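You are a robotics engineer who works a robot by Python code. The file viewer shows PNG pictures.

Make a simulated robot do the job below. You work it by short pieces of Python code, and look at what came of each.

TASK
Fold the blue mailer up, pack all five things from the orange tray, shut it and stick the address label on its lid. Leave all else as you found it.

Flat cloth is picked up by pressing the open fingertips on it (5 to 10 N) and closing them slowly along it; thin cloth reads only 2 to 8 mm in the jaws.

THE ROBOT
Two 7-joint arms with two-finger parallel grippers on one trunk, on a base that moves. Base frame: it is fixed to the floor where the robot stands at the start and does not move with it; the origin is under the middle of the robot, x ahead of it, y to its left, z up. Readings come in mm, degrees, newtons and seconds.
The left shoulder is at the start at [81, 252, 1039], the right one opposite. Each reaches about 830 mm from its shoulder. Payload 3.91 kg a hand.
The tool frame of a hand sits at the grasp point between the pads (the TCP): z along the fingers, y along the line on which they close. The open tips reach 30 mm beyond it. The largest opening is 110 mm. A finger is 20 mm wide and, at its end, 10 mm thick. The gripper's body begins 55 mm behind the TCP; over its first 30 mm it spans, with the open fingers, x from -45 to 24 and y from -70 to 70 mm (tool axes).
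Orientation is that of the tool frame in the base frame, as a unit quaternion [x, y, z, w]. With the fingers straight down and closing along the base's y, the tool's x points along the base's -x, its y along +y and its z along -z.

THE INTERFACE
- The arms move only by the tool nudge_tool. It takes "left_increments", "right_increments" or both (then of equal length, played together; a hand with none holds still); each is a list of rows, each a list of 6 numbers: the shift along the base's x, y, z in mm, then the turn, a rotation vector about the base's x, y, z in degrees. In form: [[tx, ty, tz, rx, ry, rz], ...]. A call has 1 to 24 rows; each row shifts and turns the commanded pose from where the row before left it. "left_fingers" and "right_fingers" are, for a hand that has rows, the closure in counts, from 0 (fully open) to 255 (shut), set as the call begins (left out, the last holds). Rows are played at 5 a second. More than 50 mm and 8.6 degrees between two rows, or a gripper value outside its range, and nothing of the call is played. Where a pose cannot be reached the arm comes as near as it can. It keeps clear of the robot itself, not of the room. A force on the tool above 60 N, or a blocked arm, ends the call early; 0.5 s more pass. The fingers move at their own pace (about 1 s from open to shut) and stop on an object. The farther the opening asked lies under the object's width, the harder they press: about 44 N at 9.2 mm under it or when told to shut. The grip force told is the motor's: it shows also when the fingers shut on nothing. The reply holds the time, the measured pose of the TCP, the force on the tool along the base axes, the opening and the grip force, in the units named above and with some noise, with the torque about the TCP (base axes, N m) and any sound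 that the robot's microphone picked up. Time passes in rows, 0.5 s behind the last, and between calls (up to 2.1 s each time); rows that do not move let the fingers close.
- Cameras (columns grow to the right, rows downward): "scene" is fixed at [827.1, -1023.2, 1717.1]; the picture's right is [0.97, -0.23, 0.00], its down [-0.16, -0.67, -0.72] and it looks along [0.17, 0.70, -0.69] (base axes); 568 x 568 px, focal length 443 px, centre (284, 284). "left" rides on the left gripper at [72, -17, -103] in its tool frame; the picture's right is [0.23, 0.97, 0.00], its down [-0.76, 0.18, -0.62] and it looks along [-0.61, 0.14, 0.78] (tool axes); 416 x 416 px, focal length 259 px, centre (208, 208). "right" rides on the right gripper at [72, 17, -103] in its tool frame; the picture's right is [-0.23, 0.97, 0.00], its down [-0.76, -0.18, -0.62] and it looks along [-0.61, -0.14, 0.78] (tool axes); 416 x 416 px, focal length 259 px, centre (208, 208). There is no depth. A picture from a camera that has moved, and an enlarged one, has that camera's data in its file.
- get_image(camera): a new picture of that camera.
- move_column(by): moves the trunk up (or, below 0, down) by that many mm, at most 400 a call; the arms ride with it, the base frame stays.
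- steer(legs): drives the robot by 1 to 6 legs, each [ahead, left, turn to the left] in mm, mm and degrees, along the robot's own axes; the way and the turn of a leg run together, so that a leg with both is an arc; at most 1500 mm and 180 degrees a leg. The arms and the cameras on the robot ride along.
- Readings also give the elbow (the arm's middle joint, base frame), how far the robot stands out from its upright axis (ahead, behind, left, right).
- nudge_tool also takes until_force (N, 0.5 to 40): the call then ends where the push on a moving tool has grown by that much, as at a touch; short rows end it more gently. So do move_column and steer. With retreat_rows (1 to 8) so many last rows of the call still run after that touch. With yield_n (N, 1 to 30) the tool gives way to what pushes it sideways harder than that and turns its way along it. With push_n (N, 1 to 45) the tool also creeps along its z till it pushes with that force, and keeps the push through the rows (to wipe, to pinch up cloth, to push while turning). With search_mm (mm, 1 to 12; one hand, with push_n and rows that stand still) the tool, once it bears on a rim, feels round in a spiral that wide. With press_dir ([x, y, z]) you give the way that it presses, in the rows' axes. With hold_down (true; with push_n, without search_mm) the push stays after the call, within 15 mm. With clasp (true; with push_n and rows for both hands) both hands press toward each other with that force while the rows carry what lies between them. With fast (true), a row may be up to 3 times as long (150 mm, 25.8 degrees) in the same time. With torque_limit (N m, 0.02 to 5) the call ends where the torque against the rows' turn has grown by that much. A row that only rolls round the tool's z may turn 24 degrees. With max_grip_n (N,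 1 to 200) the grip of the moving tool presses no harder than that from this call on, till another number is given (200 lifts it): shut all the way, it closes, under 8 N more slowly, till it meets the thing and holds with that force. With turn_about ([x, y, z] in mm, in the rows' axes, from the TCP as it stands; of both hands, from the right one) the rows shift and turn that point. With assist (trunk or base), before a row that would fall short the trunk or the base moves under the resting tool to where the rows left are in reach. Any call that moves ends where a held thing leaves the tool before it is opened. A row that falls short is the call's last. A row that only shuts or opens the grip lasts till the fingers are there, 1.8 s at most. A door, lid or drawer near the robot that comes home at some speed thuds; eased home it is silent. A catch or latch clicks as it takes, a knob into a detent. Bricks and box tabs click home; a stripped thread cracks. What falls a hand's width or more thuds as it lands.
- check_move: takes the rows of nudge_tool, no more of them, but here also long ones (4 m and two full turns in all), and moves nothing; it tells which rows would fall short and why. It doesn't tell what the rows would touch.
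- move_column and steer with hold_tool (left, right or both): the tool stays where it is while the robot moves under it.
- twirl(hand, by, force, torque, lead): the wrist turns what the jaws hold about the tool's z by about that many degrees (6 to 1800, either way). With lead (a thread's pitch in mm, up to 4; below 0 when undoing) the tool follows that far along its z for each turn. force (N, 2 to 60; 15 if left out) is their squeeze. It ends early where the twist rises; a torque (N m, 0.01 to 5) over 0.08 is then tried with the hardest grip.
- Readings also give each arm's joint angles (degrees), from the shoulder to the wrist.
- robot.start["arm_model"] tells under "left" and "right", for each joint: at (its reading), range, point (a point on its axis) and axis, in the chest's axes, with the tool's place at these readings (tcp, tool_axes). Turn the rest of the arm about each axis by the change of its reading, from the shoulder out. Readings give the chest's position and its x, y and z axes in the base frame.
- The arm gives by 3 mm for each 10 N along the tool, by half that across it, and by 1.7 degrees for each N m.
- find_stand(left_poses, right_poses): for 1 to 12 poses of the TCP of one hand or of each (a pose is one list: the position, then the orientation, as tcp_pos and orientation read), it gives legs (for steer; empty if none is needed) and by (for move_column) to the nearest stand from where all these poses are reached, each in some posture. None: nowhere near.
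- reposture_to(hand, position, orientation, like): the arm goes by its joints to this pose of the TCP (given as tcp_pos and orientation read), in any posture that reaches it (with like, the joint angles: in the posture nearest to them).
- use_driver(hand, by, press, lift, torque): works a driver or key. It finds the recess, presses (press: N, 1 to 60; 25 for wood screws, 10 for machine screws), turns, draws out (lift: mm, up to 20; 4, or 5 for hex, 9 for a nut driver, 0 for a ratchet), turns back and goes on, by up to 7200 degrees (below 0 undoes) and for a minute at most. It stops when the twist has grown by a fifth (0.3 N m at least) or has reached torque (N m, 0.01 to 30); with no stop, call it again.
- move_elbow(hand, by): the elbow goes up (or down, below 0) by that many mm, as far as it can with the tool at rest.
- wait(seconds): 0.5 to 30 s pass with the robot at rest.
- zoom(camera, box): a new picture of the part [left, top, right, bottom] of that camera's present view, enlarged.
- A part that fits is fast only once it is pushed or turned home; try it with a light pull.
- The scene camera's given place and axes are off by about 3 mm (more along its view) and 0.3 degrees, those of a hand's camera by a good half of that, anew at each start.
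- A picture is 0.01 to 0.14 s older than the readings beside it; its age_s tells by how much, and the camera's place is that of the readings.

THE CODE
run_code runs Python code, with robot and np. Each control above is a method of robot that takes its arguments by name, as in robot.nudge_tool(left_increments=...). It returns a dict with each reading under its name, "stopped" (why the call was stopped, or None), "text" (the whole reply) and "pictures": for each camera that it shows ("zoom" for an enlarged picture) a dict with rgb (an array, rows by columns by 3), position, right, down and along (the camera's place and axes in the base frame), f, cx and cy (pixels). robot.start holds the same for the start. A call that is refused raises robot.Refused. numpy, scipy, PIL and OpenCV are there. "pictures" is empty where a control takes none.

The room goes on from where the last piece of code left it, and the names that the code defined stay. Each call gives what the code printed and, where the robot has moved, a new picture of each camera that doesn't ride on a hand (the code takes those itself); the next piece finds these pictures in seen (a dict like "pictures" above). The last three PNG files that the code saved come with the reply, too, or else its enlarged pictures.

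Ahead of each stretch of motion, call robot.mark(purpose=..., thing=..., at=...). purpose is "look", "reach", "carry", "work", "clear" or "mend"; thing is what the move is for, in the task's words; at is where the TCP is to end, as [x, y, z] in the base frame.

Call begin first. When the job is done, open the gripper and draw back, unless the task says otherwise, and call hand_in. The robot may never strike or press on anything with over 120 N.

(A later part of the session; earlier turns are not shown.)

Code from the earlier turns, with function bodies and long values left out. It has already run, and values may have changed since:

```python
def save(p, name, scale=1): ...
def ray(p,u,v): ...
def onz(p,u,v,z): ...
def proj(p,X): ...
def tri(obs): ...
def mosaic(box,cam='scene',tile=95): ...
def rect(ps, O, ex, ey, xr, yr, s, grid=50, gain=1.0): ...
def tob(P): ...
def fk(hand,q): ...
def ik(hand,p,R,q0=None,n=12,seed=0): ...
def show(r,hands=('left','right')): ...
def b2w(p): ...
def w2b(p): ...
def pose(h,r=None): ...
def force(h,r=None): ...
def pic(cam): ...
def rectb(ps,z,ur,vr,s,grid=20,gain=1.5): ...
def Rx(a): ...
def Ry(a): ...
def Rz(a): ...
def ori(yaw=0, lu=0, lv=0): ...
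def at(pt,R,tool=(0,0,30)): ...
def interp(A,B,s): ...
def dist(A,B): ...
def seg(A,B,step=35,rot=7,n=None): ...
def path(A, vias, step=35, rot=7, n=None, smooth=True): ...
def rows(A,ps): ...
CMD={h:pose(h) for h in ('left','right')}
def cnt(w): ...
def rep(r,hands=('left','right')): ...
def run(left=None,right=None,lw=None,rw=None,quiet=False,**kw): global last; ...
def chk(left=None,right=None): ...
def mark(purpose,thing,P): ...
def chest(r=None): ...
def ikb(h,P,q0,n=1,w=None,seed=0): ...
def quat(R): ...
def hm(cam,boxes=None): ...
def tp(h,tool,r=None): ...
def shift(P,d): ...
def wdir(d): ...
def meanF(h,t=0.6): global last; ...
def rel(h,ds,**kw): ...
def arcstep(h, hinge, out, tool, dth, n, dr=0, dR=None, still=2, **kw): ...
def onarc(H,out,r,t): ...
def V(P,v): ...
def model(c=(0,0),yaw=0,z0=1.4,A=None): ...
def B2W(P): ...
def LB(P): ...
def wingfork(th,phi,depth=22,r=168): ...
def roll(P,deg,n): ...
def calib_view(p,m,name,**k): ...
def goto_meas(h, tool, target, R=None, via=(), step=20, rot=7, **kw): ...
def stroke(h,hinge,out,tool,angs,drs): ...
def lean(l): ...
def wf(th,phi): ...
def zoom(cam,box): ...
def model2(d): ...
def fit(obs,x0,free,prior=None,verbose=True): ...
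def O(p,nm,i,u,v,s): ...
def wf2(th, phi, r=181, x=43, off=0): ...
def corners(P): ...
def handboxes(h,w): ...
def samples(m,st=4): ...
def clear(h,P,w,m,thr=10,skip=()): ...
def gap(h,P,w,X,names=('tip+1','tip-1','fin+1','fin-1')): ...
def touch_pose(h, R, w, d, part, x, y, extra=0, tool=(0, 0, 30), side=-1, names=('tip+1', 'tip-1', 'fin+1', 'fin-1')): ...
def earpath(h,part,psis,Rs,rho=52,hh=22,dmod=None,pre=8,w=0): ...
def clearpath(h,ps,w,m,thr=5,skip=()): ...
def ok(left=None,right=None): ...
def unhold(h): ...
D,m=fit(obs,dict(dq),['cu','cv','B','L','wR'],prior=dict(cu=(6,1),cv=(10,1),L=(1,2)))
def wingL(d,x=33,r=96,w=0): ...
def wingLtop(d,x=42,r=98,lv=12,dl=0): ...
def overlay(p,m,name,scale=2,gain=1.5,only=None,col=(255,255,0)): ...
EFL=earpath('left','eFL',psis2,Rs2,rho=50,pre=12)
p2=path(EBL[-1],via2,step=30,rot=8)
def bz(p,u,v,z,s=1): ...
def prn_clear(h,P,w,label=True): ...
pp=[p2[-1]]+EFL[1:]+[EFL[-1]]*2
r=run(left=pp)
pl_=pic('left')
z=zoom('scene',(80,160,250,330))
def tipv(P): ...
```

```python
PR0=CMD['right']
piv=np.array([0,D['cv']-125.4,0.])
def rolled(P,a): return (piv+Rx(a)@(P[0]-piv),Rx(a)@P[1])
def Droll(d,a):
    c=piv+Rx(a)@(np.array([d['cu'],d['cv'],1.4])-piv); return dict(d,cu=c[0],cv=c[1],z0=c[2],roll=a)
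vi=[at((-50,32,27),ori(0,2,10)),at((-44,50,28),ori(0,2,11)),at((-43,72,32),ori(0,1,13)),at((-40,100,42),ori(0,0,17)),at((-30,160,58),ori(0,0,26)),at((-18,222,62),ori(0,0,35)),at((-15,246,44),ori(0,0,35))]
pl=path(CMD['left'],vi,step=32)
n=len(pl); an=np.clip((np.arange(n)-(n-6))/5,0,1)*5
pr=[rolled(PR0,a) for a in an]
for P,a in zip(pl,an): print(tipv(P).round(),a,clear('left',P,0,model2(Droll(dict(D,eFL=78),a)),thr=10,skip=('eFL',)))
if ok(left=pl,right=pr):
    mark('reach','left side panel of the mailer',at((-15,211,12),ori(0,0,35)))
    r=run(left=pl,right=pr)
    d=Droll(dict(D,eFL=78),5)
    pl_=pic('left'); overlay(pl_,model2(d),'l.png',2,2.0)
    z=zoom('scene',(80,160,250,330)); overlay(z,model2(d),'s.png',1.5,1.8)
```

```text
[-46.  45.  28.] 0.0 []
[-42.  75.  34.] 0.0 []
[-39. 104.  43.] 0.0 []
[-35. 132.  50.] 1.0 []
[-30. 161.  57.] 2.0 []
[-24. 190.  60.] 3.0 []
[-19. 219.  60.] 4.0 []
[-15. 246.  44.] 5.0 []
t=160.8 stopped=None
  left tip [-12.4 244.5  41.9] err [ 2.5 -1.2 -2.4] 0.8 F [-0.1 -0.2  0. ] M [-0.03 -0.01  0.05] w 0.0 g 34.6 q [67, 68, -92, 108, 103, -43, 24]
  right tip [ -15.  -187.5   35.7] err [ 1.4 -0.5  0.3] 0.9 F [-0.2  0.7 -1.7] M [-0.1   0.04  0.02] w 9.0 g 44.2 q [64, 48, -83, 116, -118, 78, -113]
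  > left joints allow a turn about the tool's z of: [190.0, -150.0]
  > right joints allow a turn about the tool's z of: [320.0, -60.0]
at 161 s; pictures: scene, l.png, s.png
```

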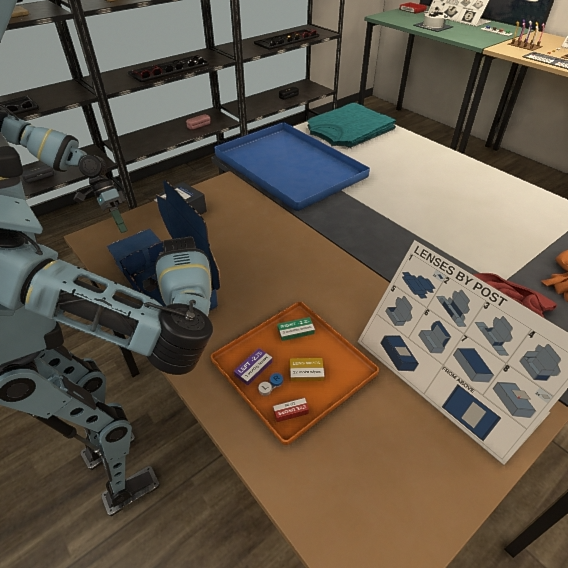

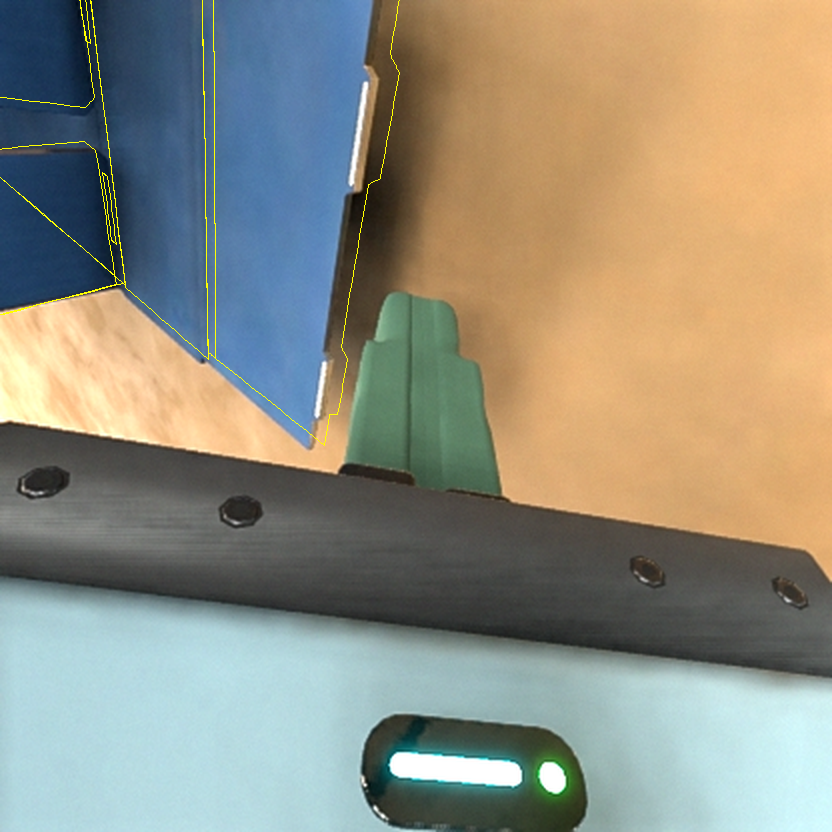

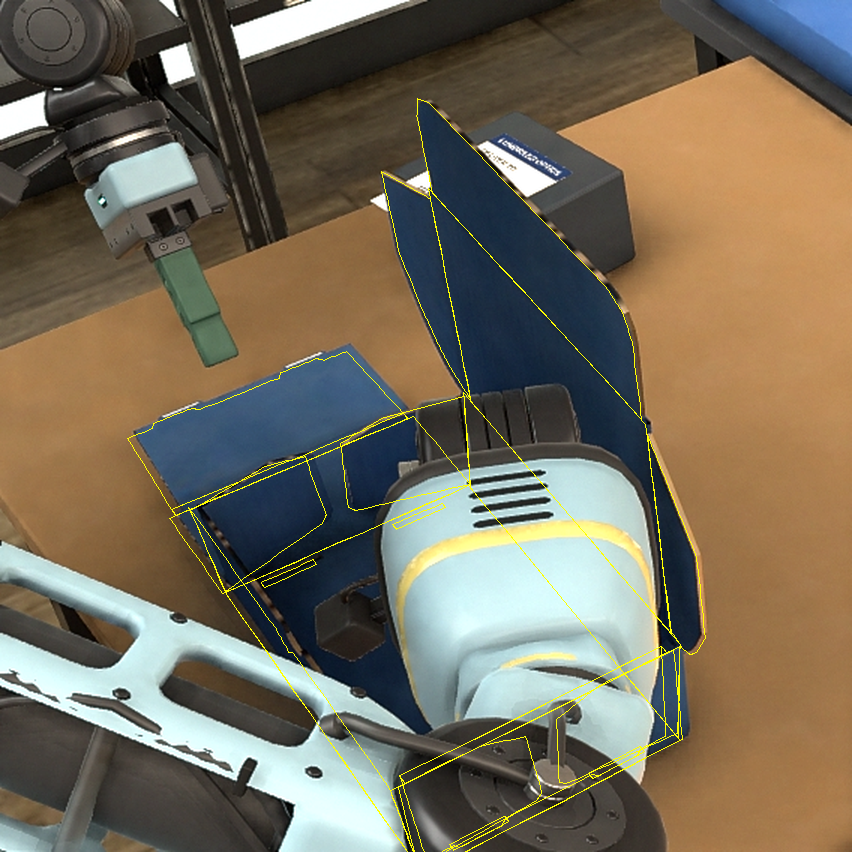

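```python
D.update(eFL=80,cu=-14)
sv=[18,26,35,45,54,63,72,80,86]; le=[35,35,34,31,26,20,13,7,3]; xs=[62,58,54,50,47,44,42,42,42]; ws=[0,0,0,0,0,36,36,36,36]
A1L=[]
for s_,l_,x_,w_ in zip(sv,le,xs,ws):
    d=dict(D,sL=s_,tL=3,iL=3,eFL=max(80,s_),eBL=max(80,s_))
    P,m=touch_pose('left',ori(0,0,l_),w_,d,'iL',x_,0)
    A1L.append(P); print(s_,tipv(P).round(),clear('left',P,w_,m,thr=10,skip=('iL',)))
A2L=[]
for a_,s_ in zip([12,22,31,39,46,53],[88,89,89,90,90,90]):
    d=dict(D,sL=s_,tL=a_,iL=a_,eFL=90,eBL=90)
    P,m=touch_pose('left',ori(0,0,0),36,d,'iL',42,0,tool=(0,-24.75,30))
    A2L.append(P); print(a_,tipv(P).round(),clear('left',P,36,m,thr=10,skip=('iL',)))
```

```text
18 [-14. 203.  31.] []
26 [-14. 193.  50.] []
35 [-14. 179.  70.] []
45 [-14. 161.  88.] []
54 [-14. 147.  99.] []
63 [-14. 146. 103.] []
72 [-14. 128. 113.] []
80 [-14. 110. 122.] []
86 [-14.  96. 126.] []
12 [-14.  75. 124.] []
22 [-14.  58. 117.] []
31 [-14.  47. 106.] []
39 [-14.  39.  93.] []
46 [-14.  37.  82.] [(0.4, 'tip+1', 'tL'), (2.8, 'tip+1', 'sL')]
53 [-14.  35.  82.] [(0.1, 'tip+1', 'tL'), (3.7, 'tip+1', 'sL')]
at 161 s; pictures: none, as the robot has not moved
```

```python
R35=ori(0,0,35)
insL=path(CMD['left'],[at((-15,235,22),R35),at((-15,223,15),R35),at((-15,209,15),R35)],step=14)
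lift=[at((-14.5,207,21),R35),at((-14,204,28),R35),at((-14,199,38),R35)]
plA=insL+lift+A1L[1:5]
prA=[CMD['right']]*len(insL)+[rolled(PR0,a) for a in (3.5,2,0.8,0)]
plB=[at((-14,138,109),ori(0,0,18)),at((-14,123,117),ori(0,0,12)),at((-14,109,122),ori(0,0,7)),at((-14,97,126),ori(0,0,3))]
if ok(left=plA+plB,right=prA):
    mark('work','left side wall of the mailer',plB[-1])
    r=run(left=plA,right=prA)
    if not r['stopped']:
        d=dict(D,sL=54,tL=3,iL=3)
        pl_=pic('left'); overlay(pl_,model2(d),'l.png',2,2.0)
        z=zoom('scene',(80,160,250,330)); overlay(z,model2(d),'s.png',1.5,1.8)
```

```text
t=163.5 stopped=None
  left tip [-12.5 147.3 100.2] err [1.5 0.2 1.2] 0.6 F [0.9 0.9 1.1] M [ 0.   -0.01  0.  ] w 0.0 g 34.3 q [79, 56, -95, 120, 81, -53, 62]
  right tip [ -15.4 -184.3   34.8] err [ 0.9 -0.3 -0.2] 0.6 F [ 0.3 -2.1 -1.7] M [-0.24  0.03 -0.01] w 9.0 g 43.8 q [65, 44, -85, 115, -120, 83, -109]
  > left joints allow a turn about the tool's z of: [230.0, -110.0]
  > right joints allow a turn about the tool's z of: [310.0, -70.0]
at 163 s; pictures: scene, l.png, s.png
```

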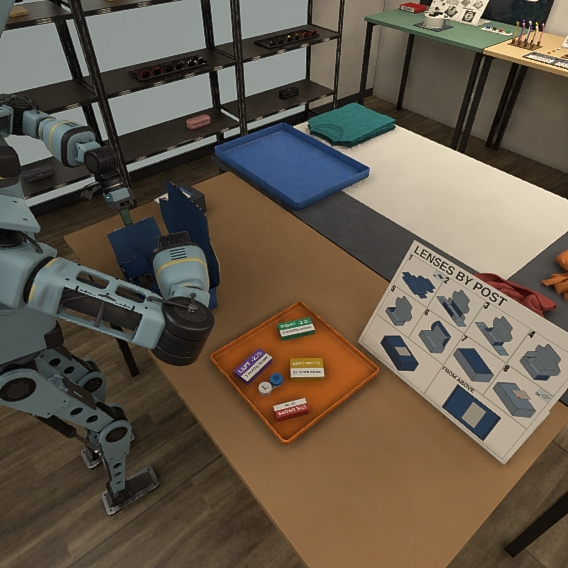

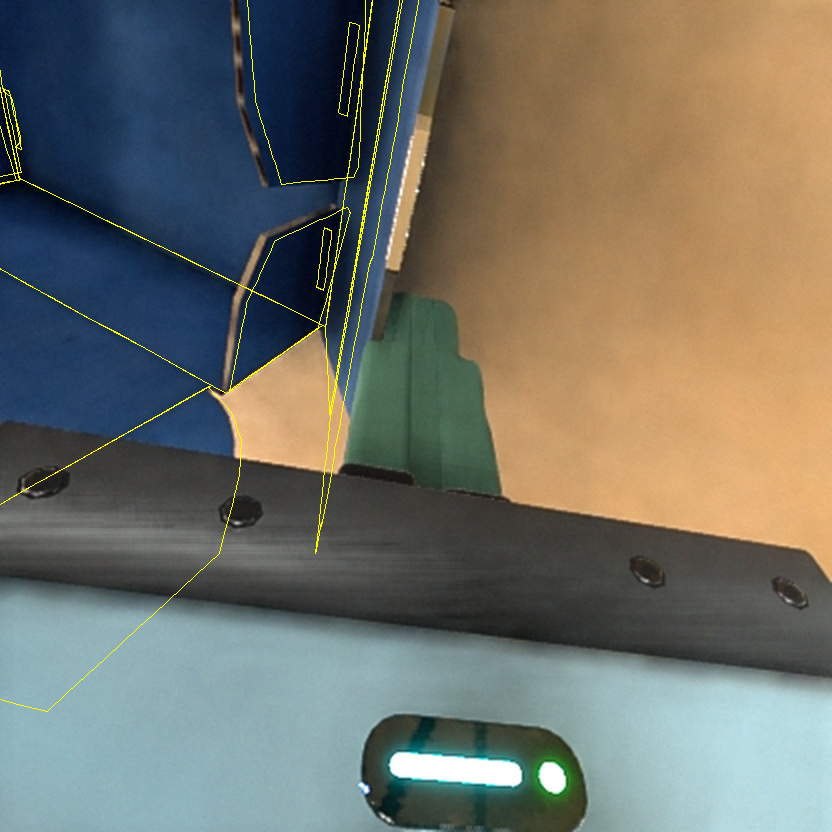

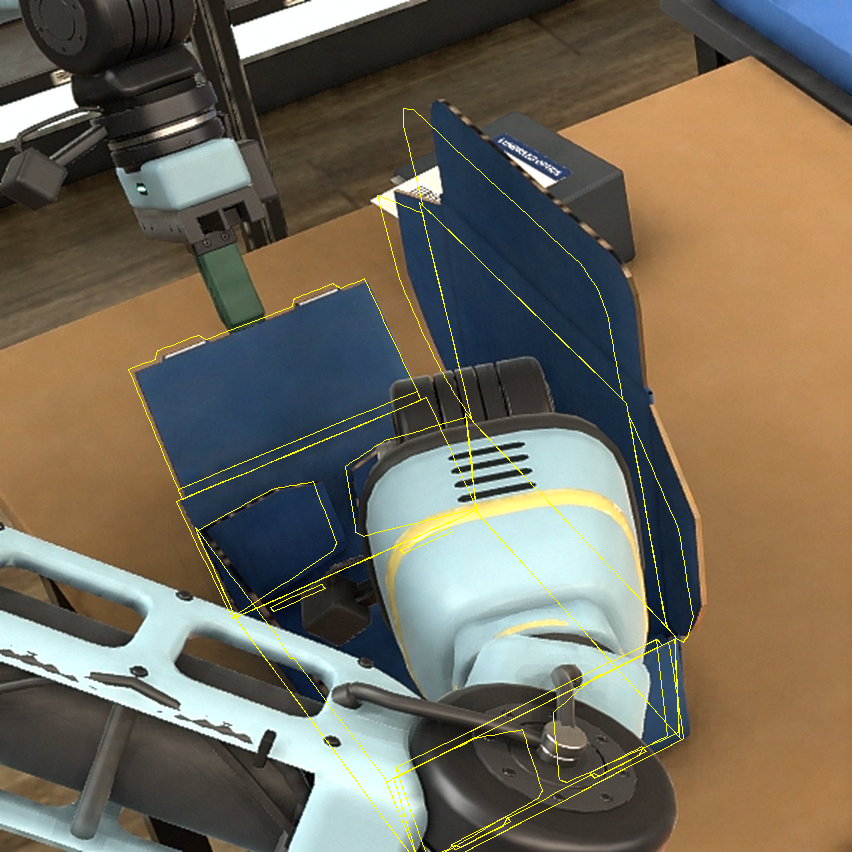

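```python
z=zoom('scene',(80,160,250,330)); d=dict(D,sL=54,tL=3,iL=3,L=-1); overlay(z,model2(d),'s.png',1.5,1.8)
pl_=pic('left'); overlay(pl_,model2(d),'l.png',2,2.0)
pr_=pic('right'); overlay(pr_,model2(d),'r.png',2,2.5)
```

```text
at 163 s; pictures: s.png, l.png, r.png
```

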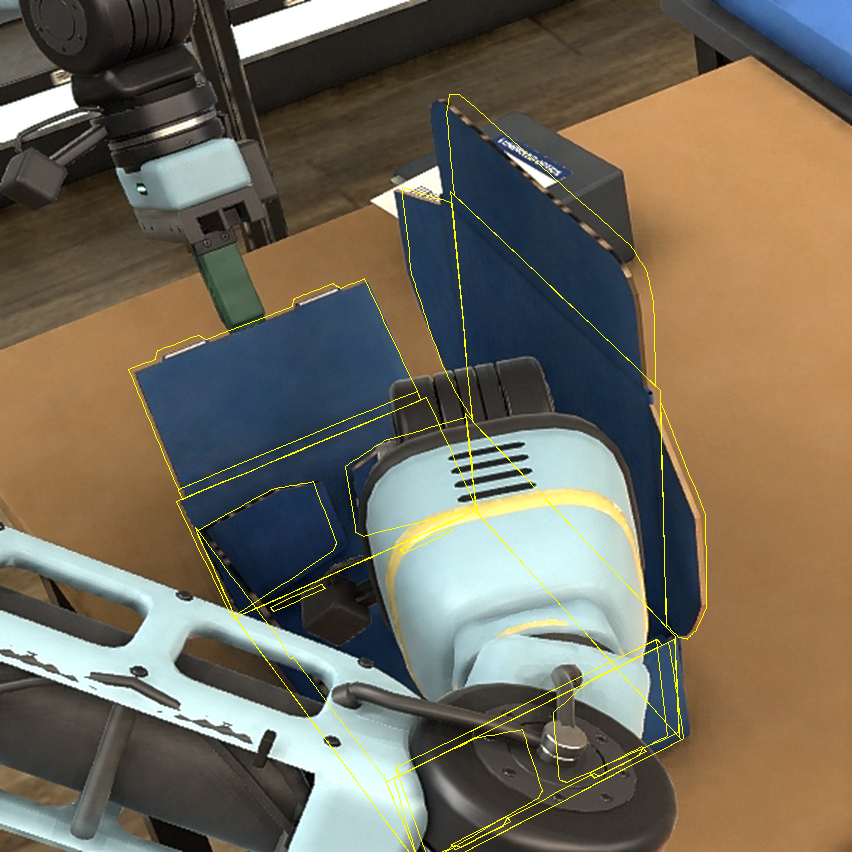

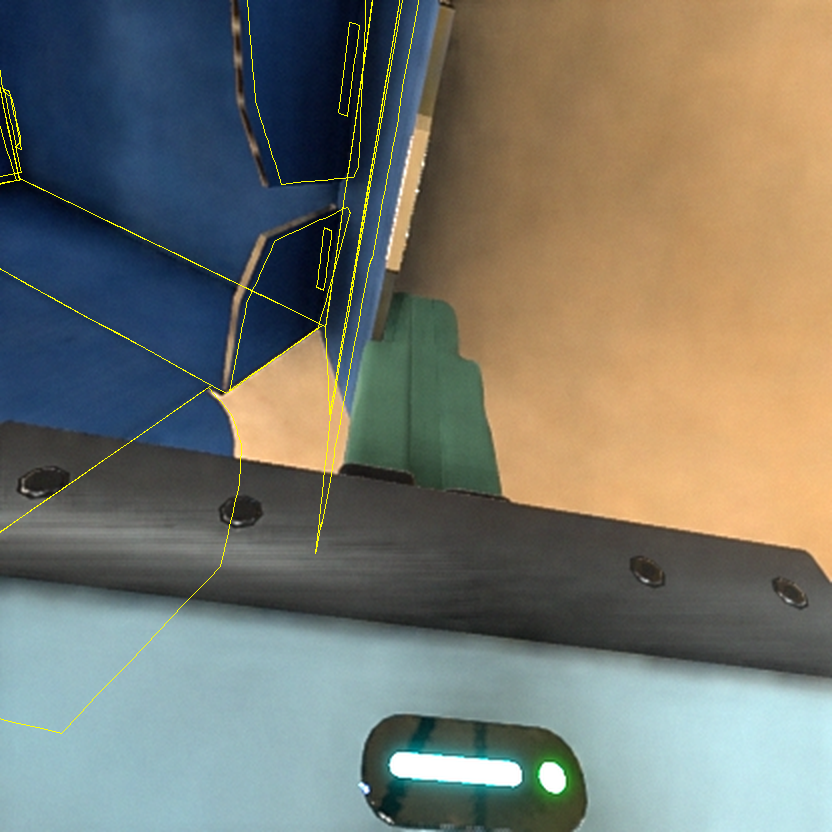

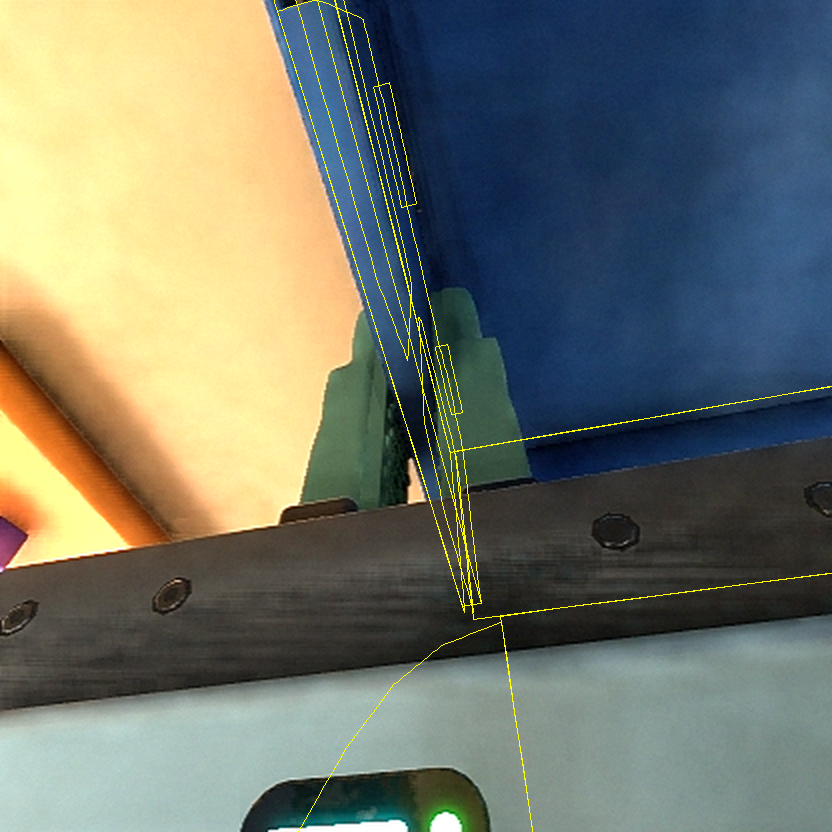

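```python
D['L']=1.5
R0=ori(0,0,0)
A2L=[at((-14,v,z),R0) for v,z in [(87,126),(76,124),(65,120),(56,113)]]
r=run(left=plB+A2L,lw=36)
rep(r,('right',))
d=dict(D,sL=89,tL=24,iL=24,eFL=90,eBL=90)
pl_=pic('left'); overlay(pl_,model2(d),'l.png',2,2.0)
z=zoom('scene',(80,160,250,330)); overlay(z,model2(d),'s.png',1.5,1.8)
```

```text
t=165.4 stopped=None
  left tip [-12.8  54.2 113.3] err [ 1.3 -1.4  0.3] 0.9 F [-0.2  2.   4.3] M [-0.03 -0.01  0.  ] w 36.0 g 0.1 q [88, 24, -99, 112, 75, -81, 90]
  > left joints allow a turn about the tool's z of: [260.0, -100.0]
t=165.4 stopped=None
  right tip [ -15.8 -185.    35.7] err [ 0.5 -1.   0.7] 0.7 F [ 0.7 -2.5 -1.8] M [-0.2   0.18 -0.03] w 9.0 g 44.1 q [65, 44, -85, 115, -120, 83, -109]
  > left joints allow a turn about the tool's z of: [260.0, -100.0]
at 165 s; pictures: scene, l.png, s.png
```

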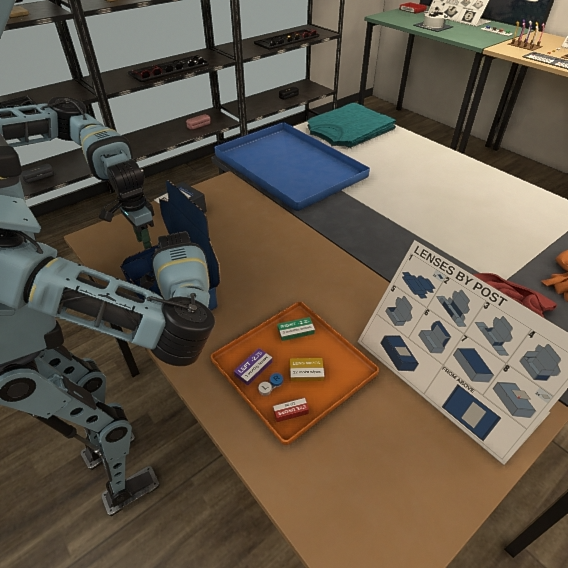

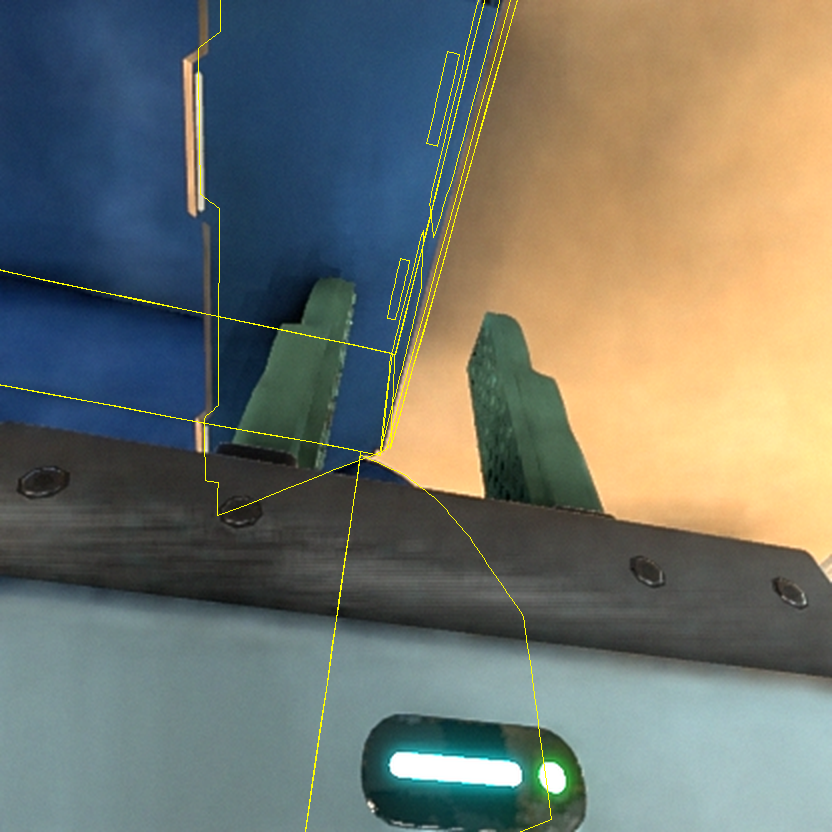

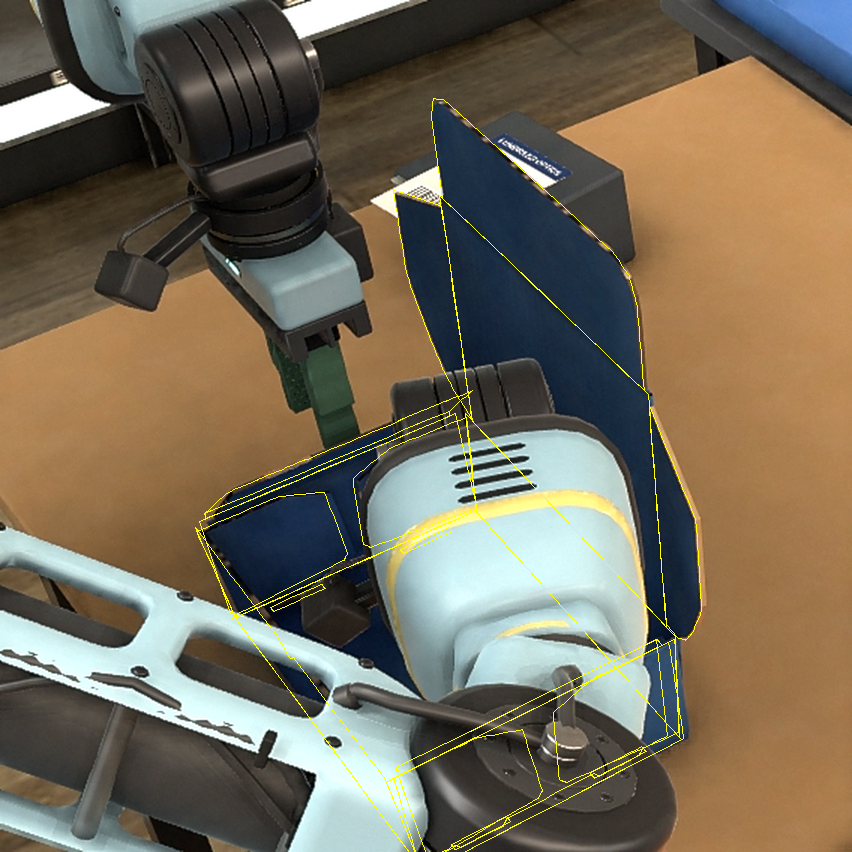

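```python
pp=[at((-14,v,z),R0) for v,z in [(52,104),(48,94),(45,84)]]
r=run(left=pp,lw=46)
d=dict(D,sL=90,tL=45,iL=45,eFL=90,eBL=90)
pl_=pic('left'); overlay(pl_,model2(d),'l.png',2,2.0); save(pl_,'l2.png',2)
z=zoom('scene',(100,220,200,320)); overlay(z,model2(d),'s.png',1.5,1.8)
```

```text
t=166.3 stopped=None
  left tip [-15.3  43.5  82.6] err [-1.2 -1.1 -1.4] 0.9 F [-1.3  1.   2.1] M [ 0.01  0.02 -0.06] w 45.9 g 0.0 q [85, 22, -100, 109, 72, -79, 90]
  > left joints allow a turn about the tool's z of: [260.0, -100.0]
at 167 s; pictures: scene, l.png, l2.png, s.png
```

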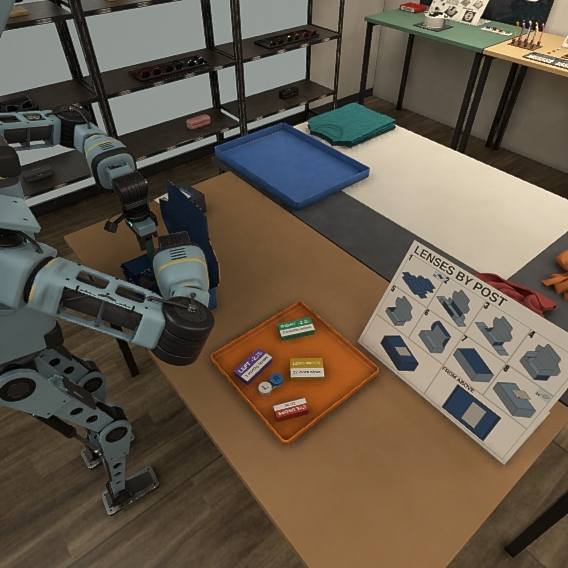

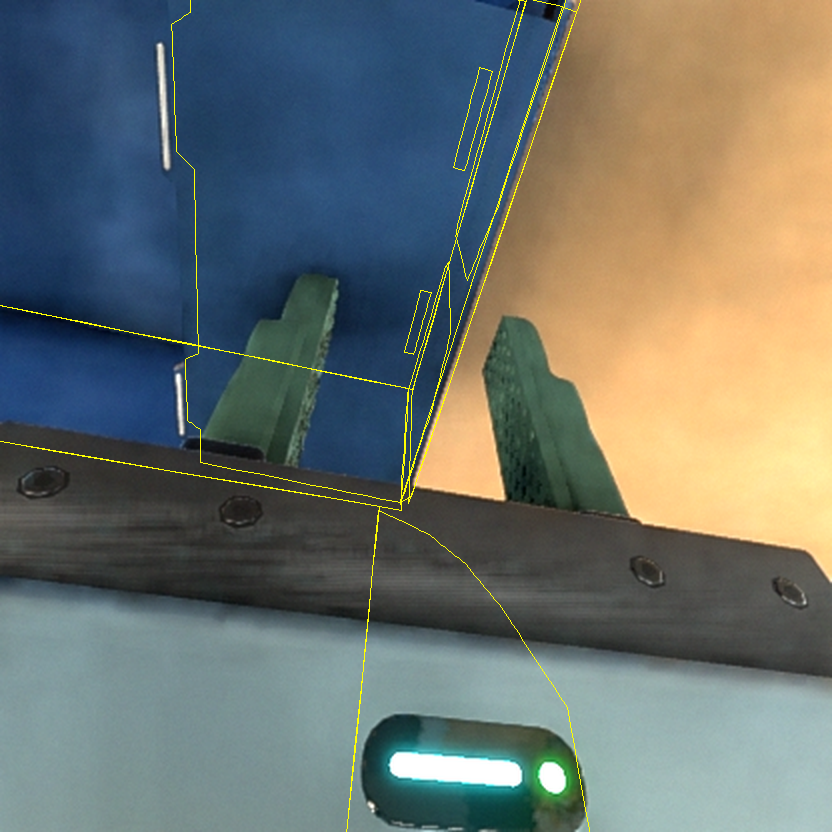

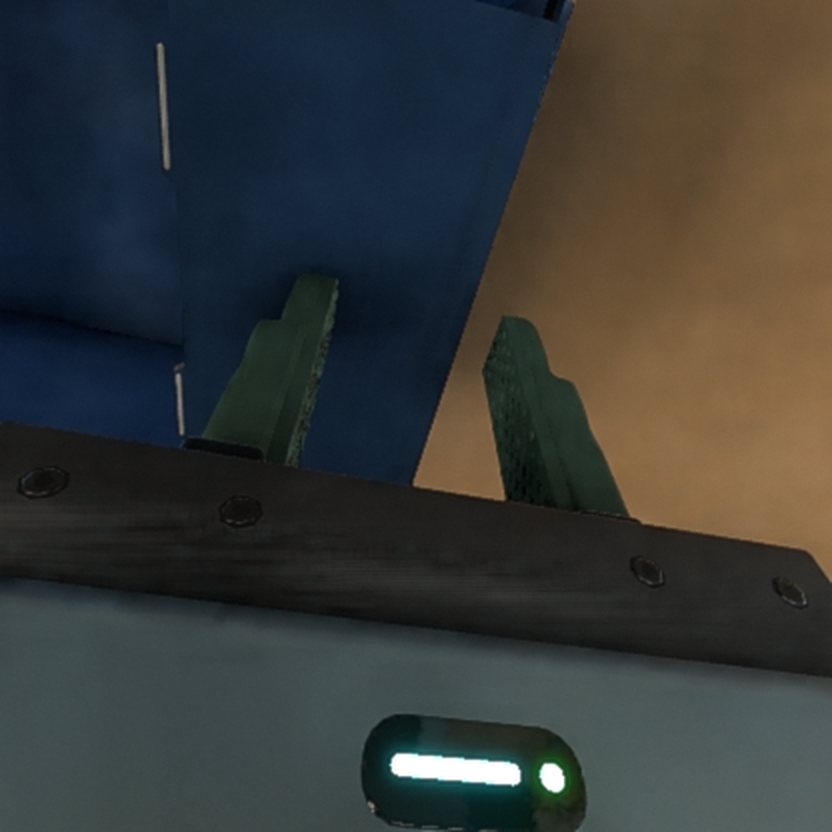

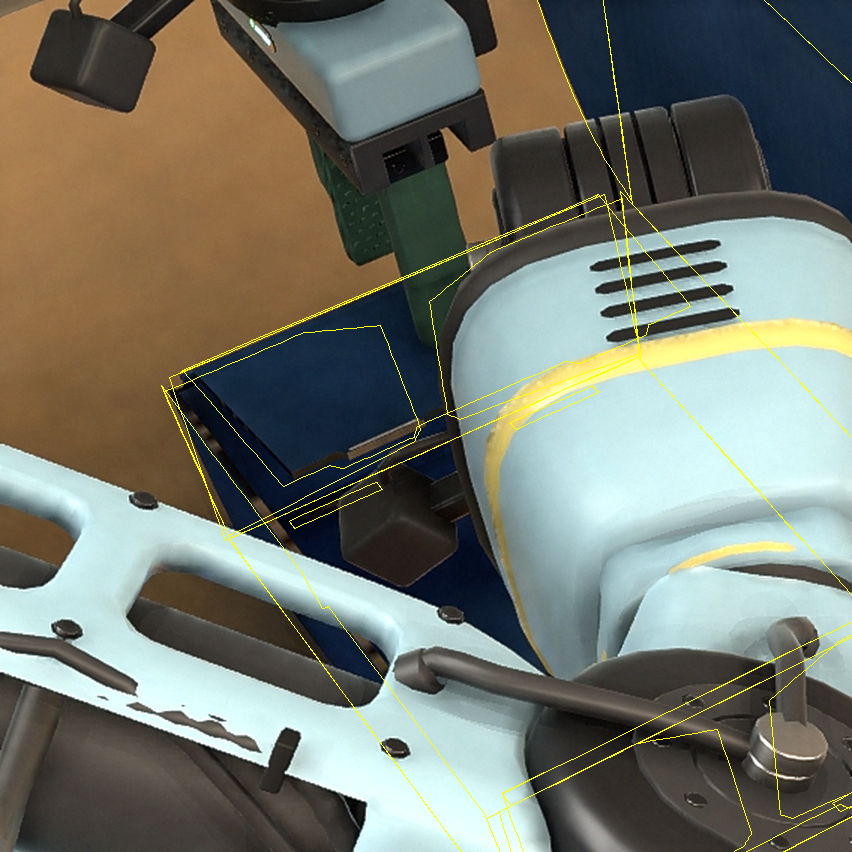

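```python
pp=path(CMD['left'],[at((-14,v,z),R0) for v,z in [(45.5,60),(48,42),(51,30),(54,20),(55,16)]],step=7)
r=run(left=pp,until_force=12)
rep(r,('right',))
d=dict(D,sL=90,tL=77,iL=77,eFL=90,eBL=90)
pl_=pic('left'); overlay(pl_,model2(d),'l.png',2,2.0); save(pl_,'l2.png',2)
z=zoom('scene',(100,220,200,320)); overlay(z,model2(d),'s.png',1.5,1.8)
```

```text
t=169.7 stopped=None
  left tip [-13.4  52.3  15.7] err [ 0.7 -2.2 -0.3] 1.0 F [-0.9 -1.8  0.2] M [-0.07  0.01  0.02] w 46.0 g 0.8 q [80, 22, -105, 103, 66, -73, 88]
  > left joints allow a turn about the tool's z of: [270.0, -140.0]
t=169.7 stopped=None
  right tip [ -16.2 -183.5   35. ] err [0.2 0.6 0. ] 0.8 F [-0.5  0.4 -2.1] M [-0.32  0.05  0.  ] w 9.0 g 44.3 q [65, 44, -85, 115, -120, 83, -109]
  > left joints allow a turn about the tool's z of: [270.0, -140.0]
at 170 s; pictures: scene, l.png, l2.png, s.png
```

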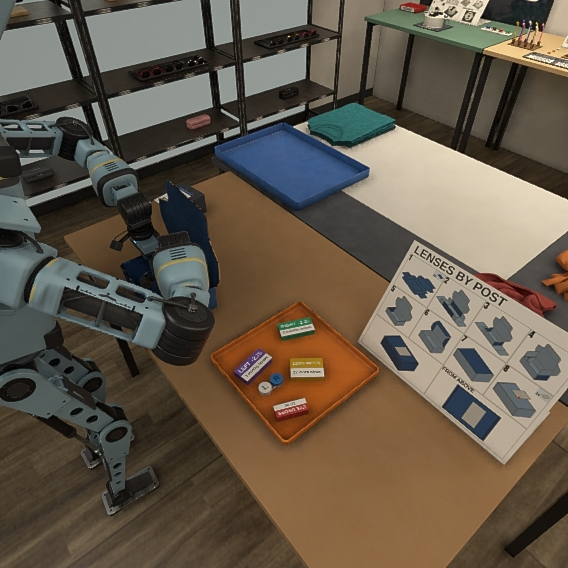

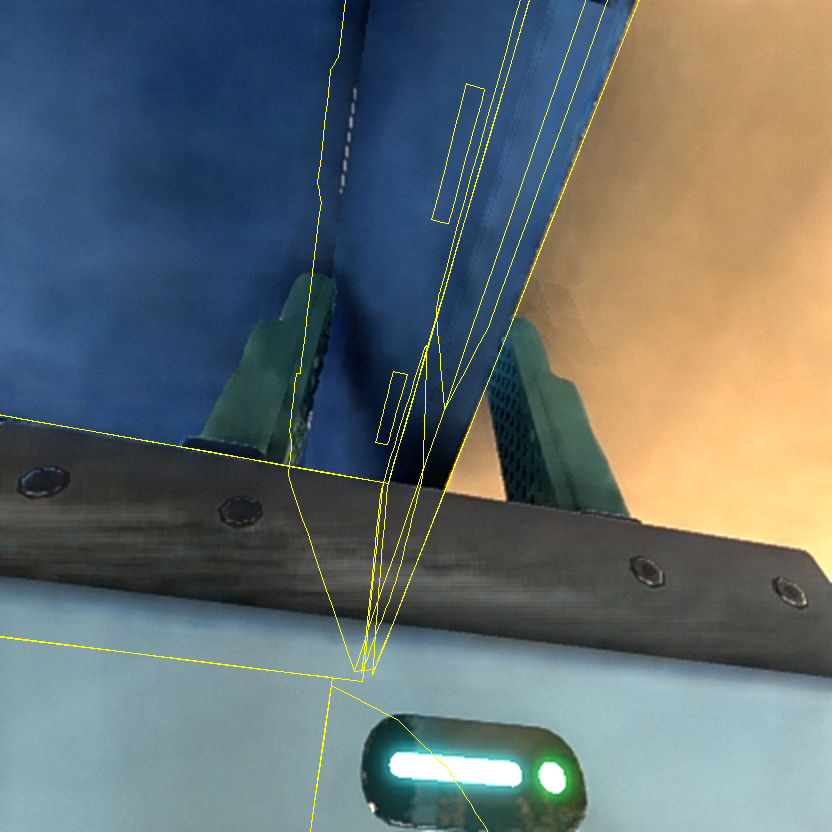

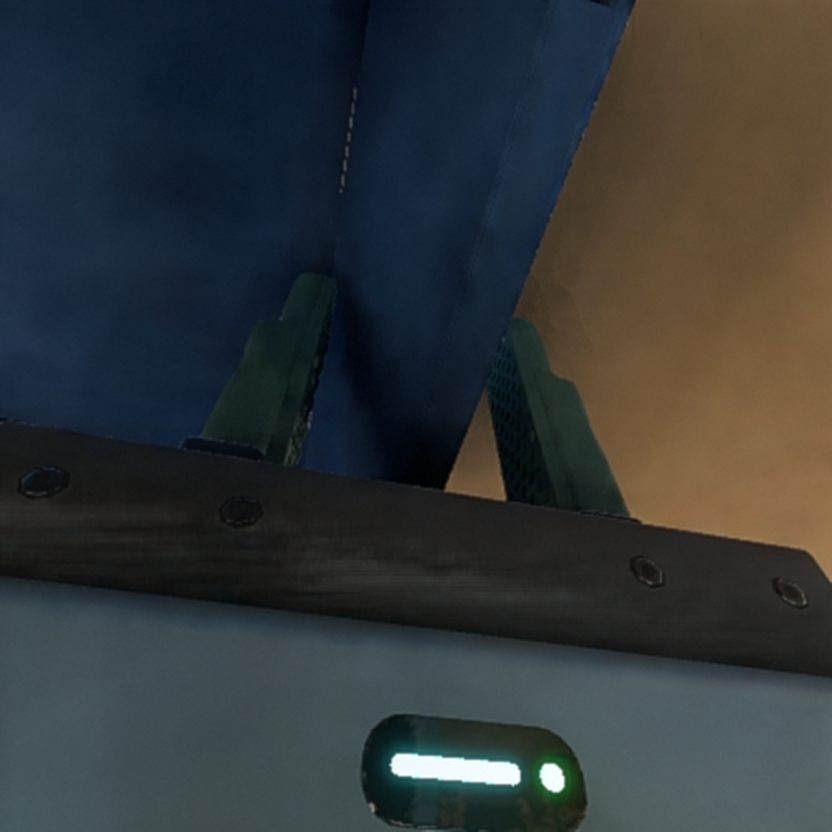

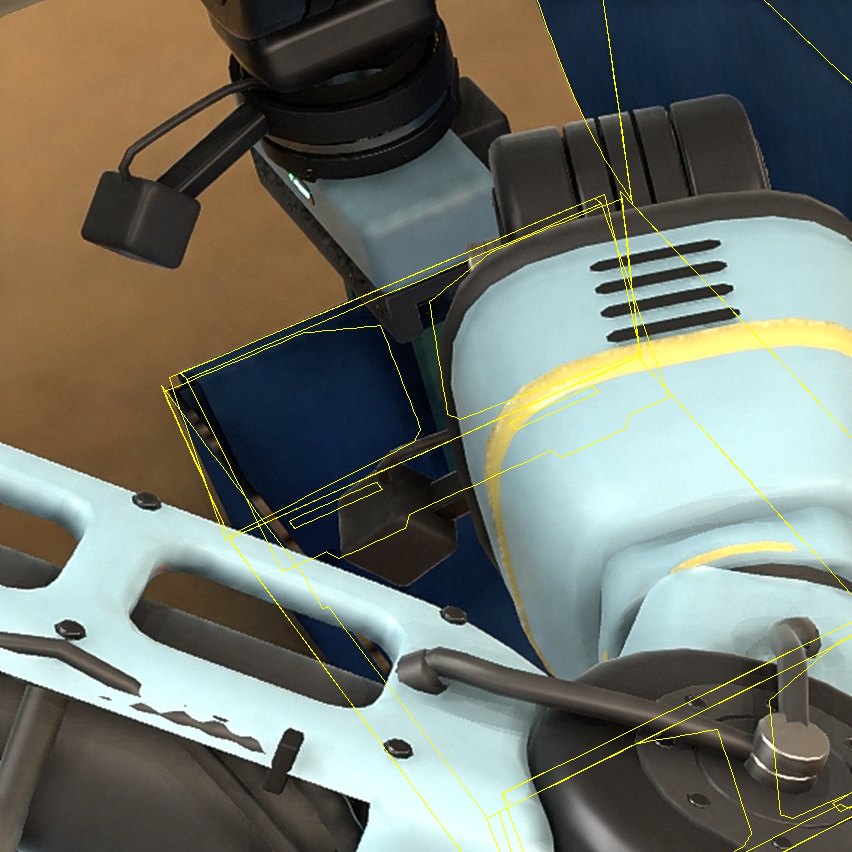

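```python
pp=[at((-14,56,15),R0),at((-14,57,14),R0)]+[at((-14,57,14),R0)]*3
r=run(left=pp,lw=0)
rep(r,('right',))
d=dict(D,sL=90,tL=90,iL=90,eFL=90,eBL=90)
pl_=pic('left'); overlay(pl_,model2(d),'l.png',2,2.0); save(pl_,'l2.png',2)
z=zoom('scene',(100,220,200,320)); overlay(z,{},'s.png',1.5,2.2)
```

```text
t=170.7 stopped=None
  left tip [-12.3  55.2  14.8] err [ 1.7 -1.6  0.8] 0.4 F [-0.1 -0.   8.4] M [ 0.23 -0.04 -0.04] w 8.3 g 43.4 q [80, 22, -105, 103, 66, -73, 88]
  > left_mean force: [-0.85, 0.24, 9.3]
  > right_mean force: [0.53, 0.67, -0.53]
  > left joints allow a turn about the tool's z of: [270.0, -140.0]
t=170.7 stopped=None
  right tip [ -16.3 -183.6   35.2] err [0.1 0.4 0.2] 0.7 F [ 1.8 -0.2 -0.8] M [-0.27  0.07 -0.08] w 9.0 g 43.9 q [65, 44, -85, 115, -120, 83, -109]
  > left_mean force: [-0.85, 0.24, 9.3]
  > right_mean force: [0.53, 0.67, -0.53]
  > left joints allow a turn about the tool's z of: [270.0, -140.0]
at 171 s; pictures: scene, l.png, l2.png, s.png
```

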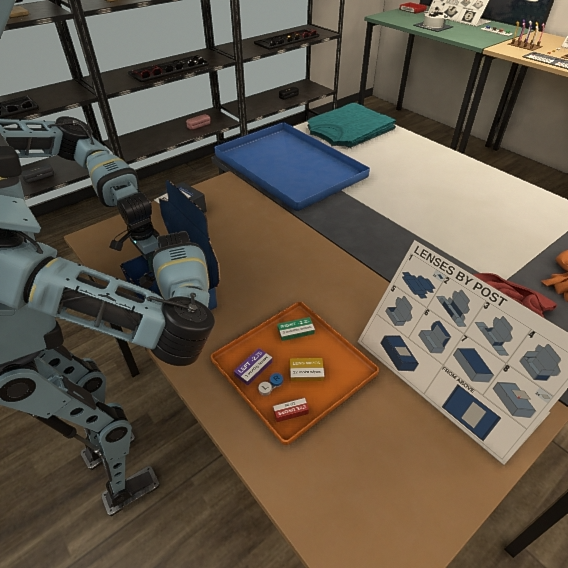

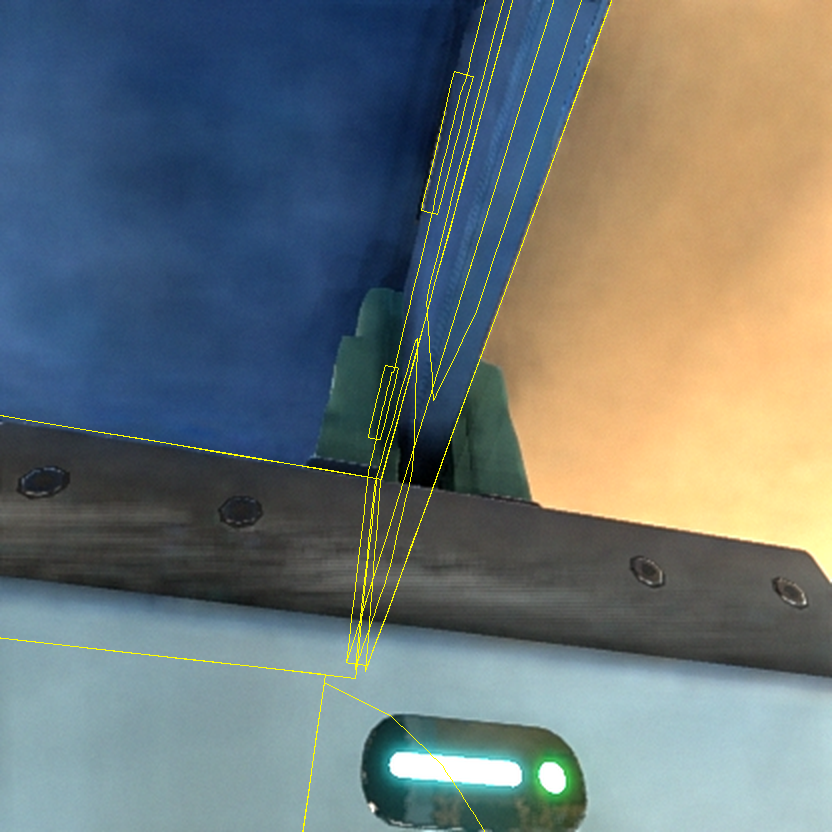

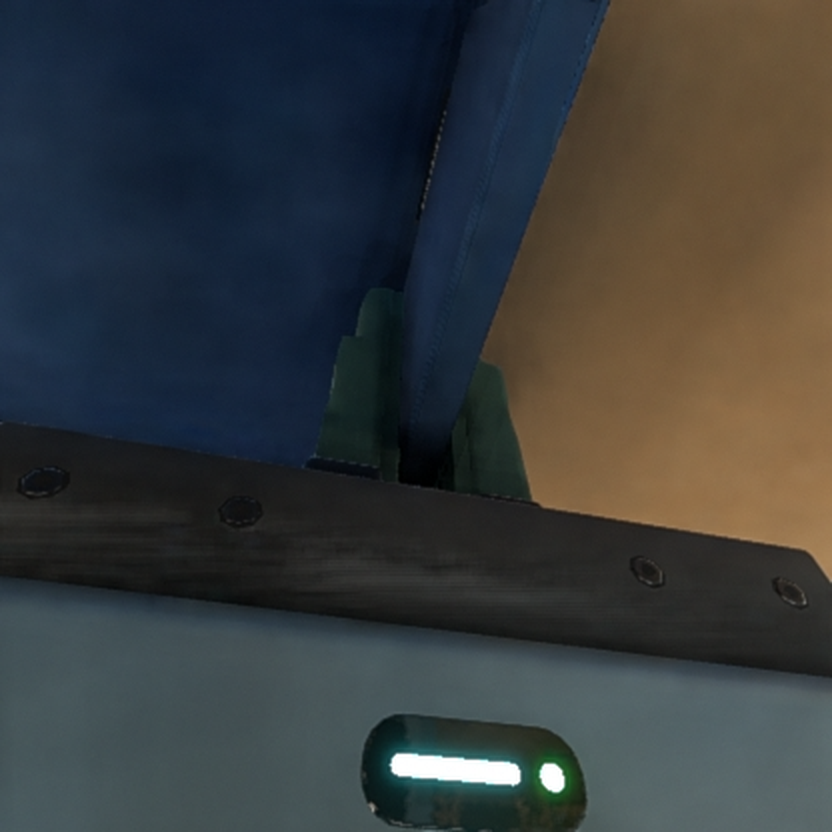

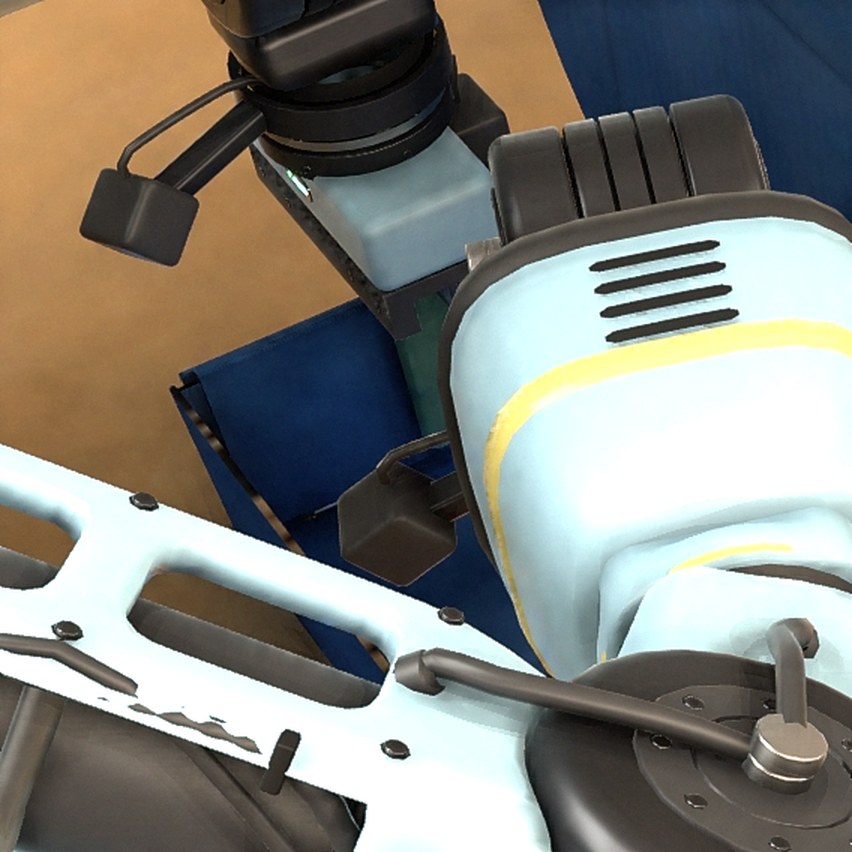

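```python
up=[at((-14,56.5,15),R0)]+path(at((-14,56.5,15),R0),[at((-14,56.5,88),R0)],step=25)+[at((-14,62,92),R0),at((-14,70.5,89),R0),at((-14,71,86),R0)]
mark('work','top of the left side wall',at((-14,71,79),R0))
r=run(left=up,lw=16)
pl_=pic('left'); overlay(pl_,model2(d),'l.png',2,2.0); save(pl_,'l2.png',2)
z=zoom('scene',(100,220,200,320)); overlay(z,{},'s.png',1.5,2.2)
```

```text
t=172.6 stopped=None
  left tip [-13.4  68.8  85. ] err [ 0.7 -1.6 -1. ] 1.1 F [-0.1 -0.2  0.4] M [-0.04  0.02  0.02] w 15.7 g 0.0 q [86, 26, -101, 112, 72, -78, 89]
  > left joints allow a turn about the tool's z of: [260.0, -100.0]
at 173 s; pictures: scene, l.png, l2.png, s.png
```

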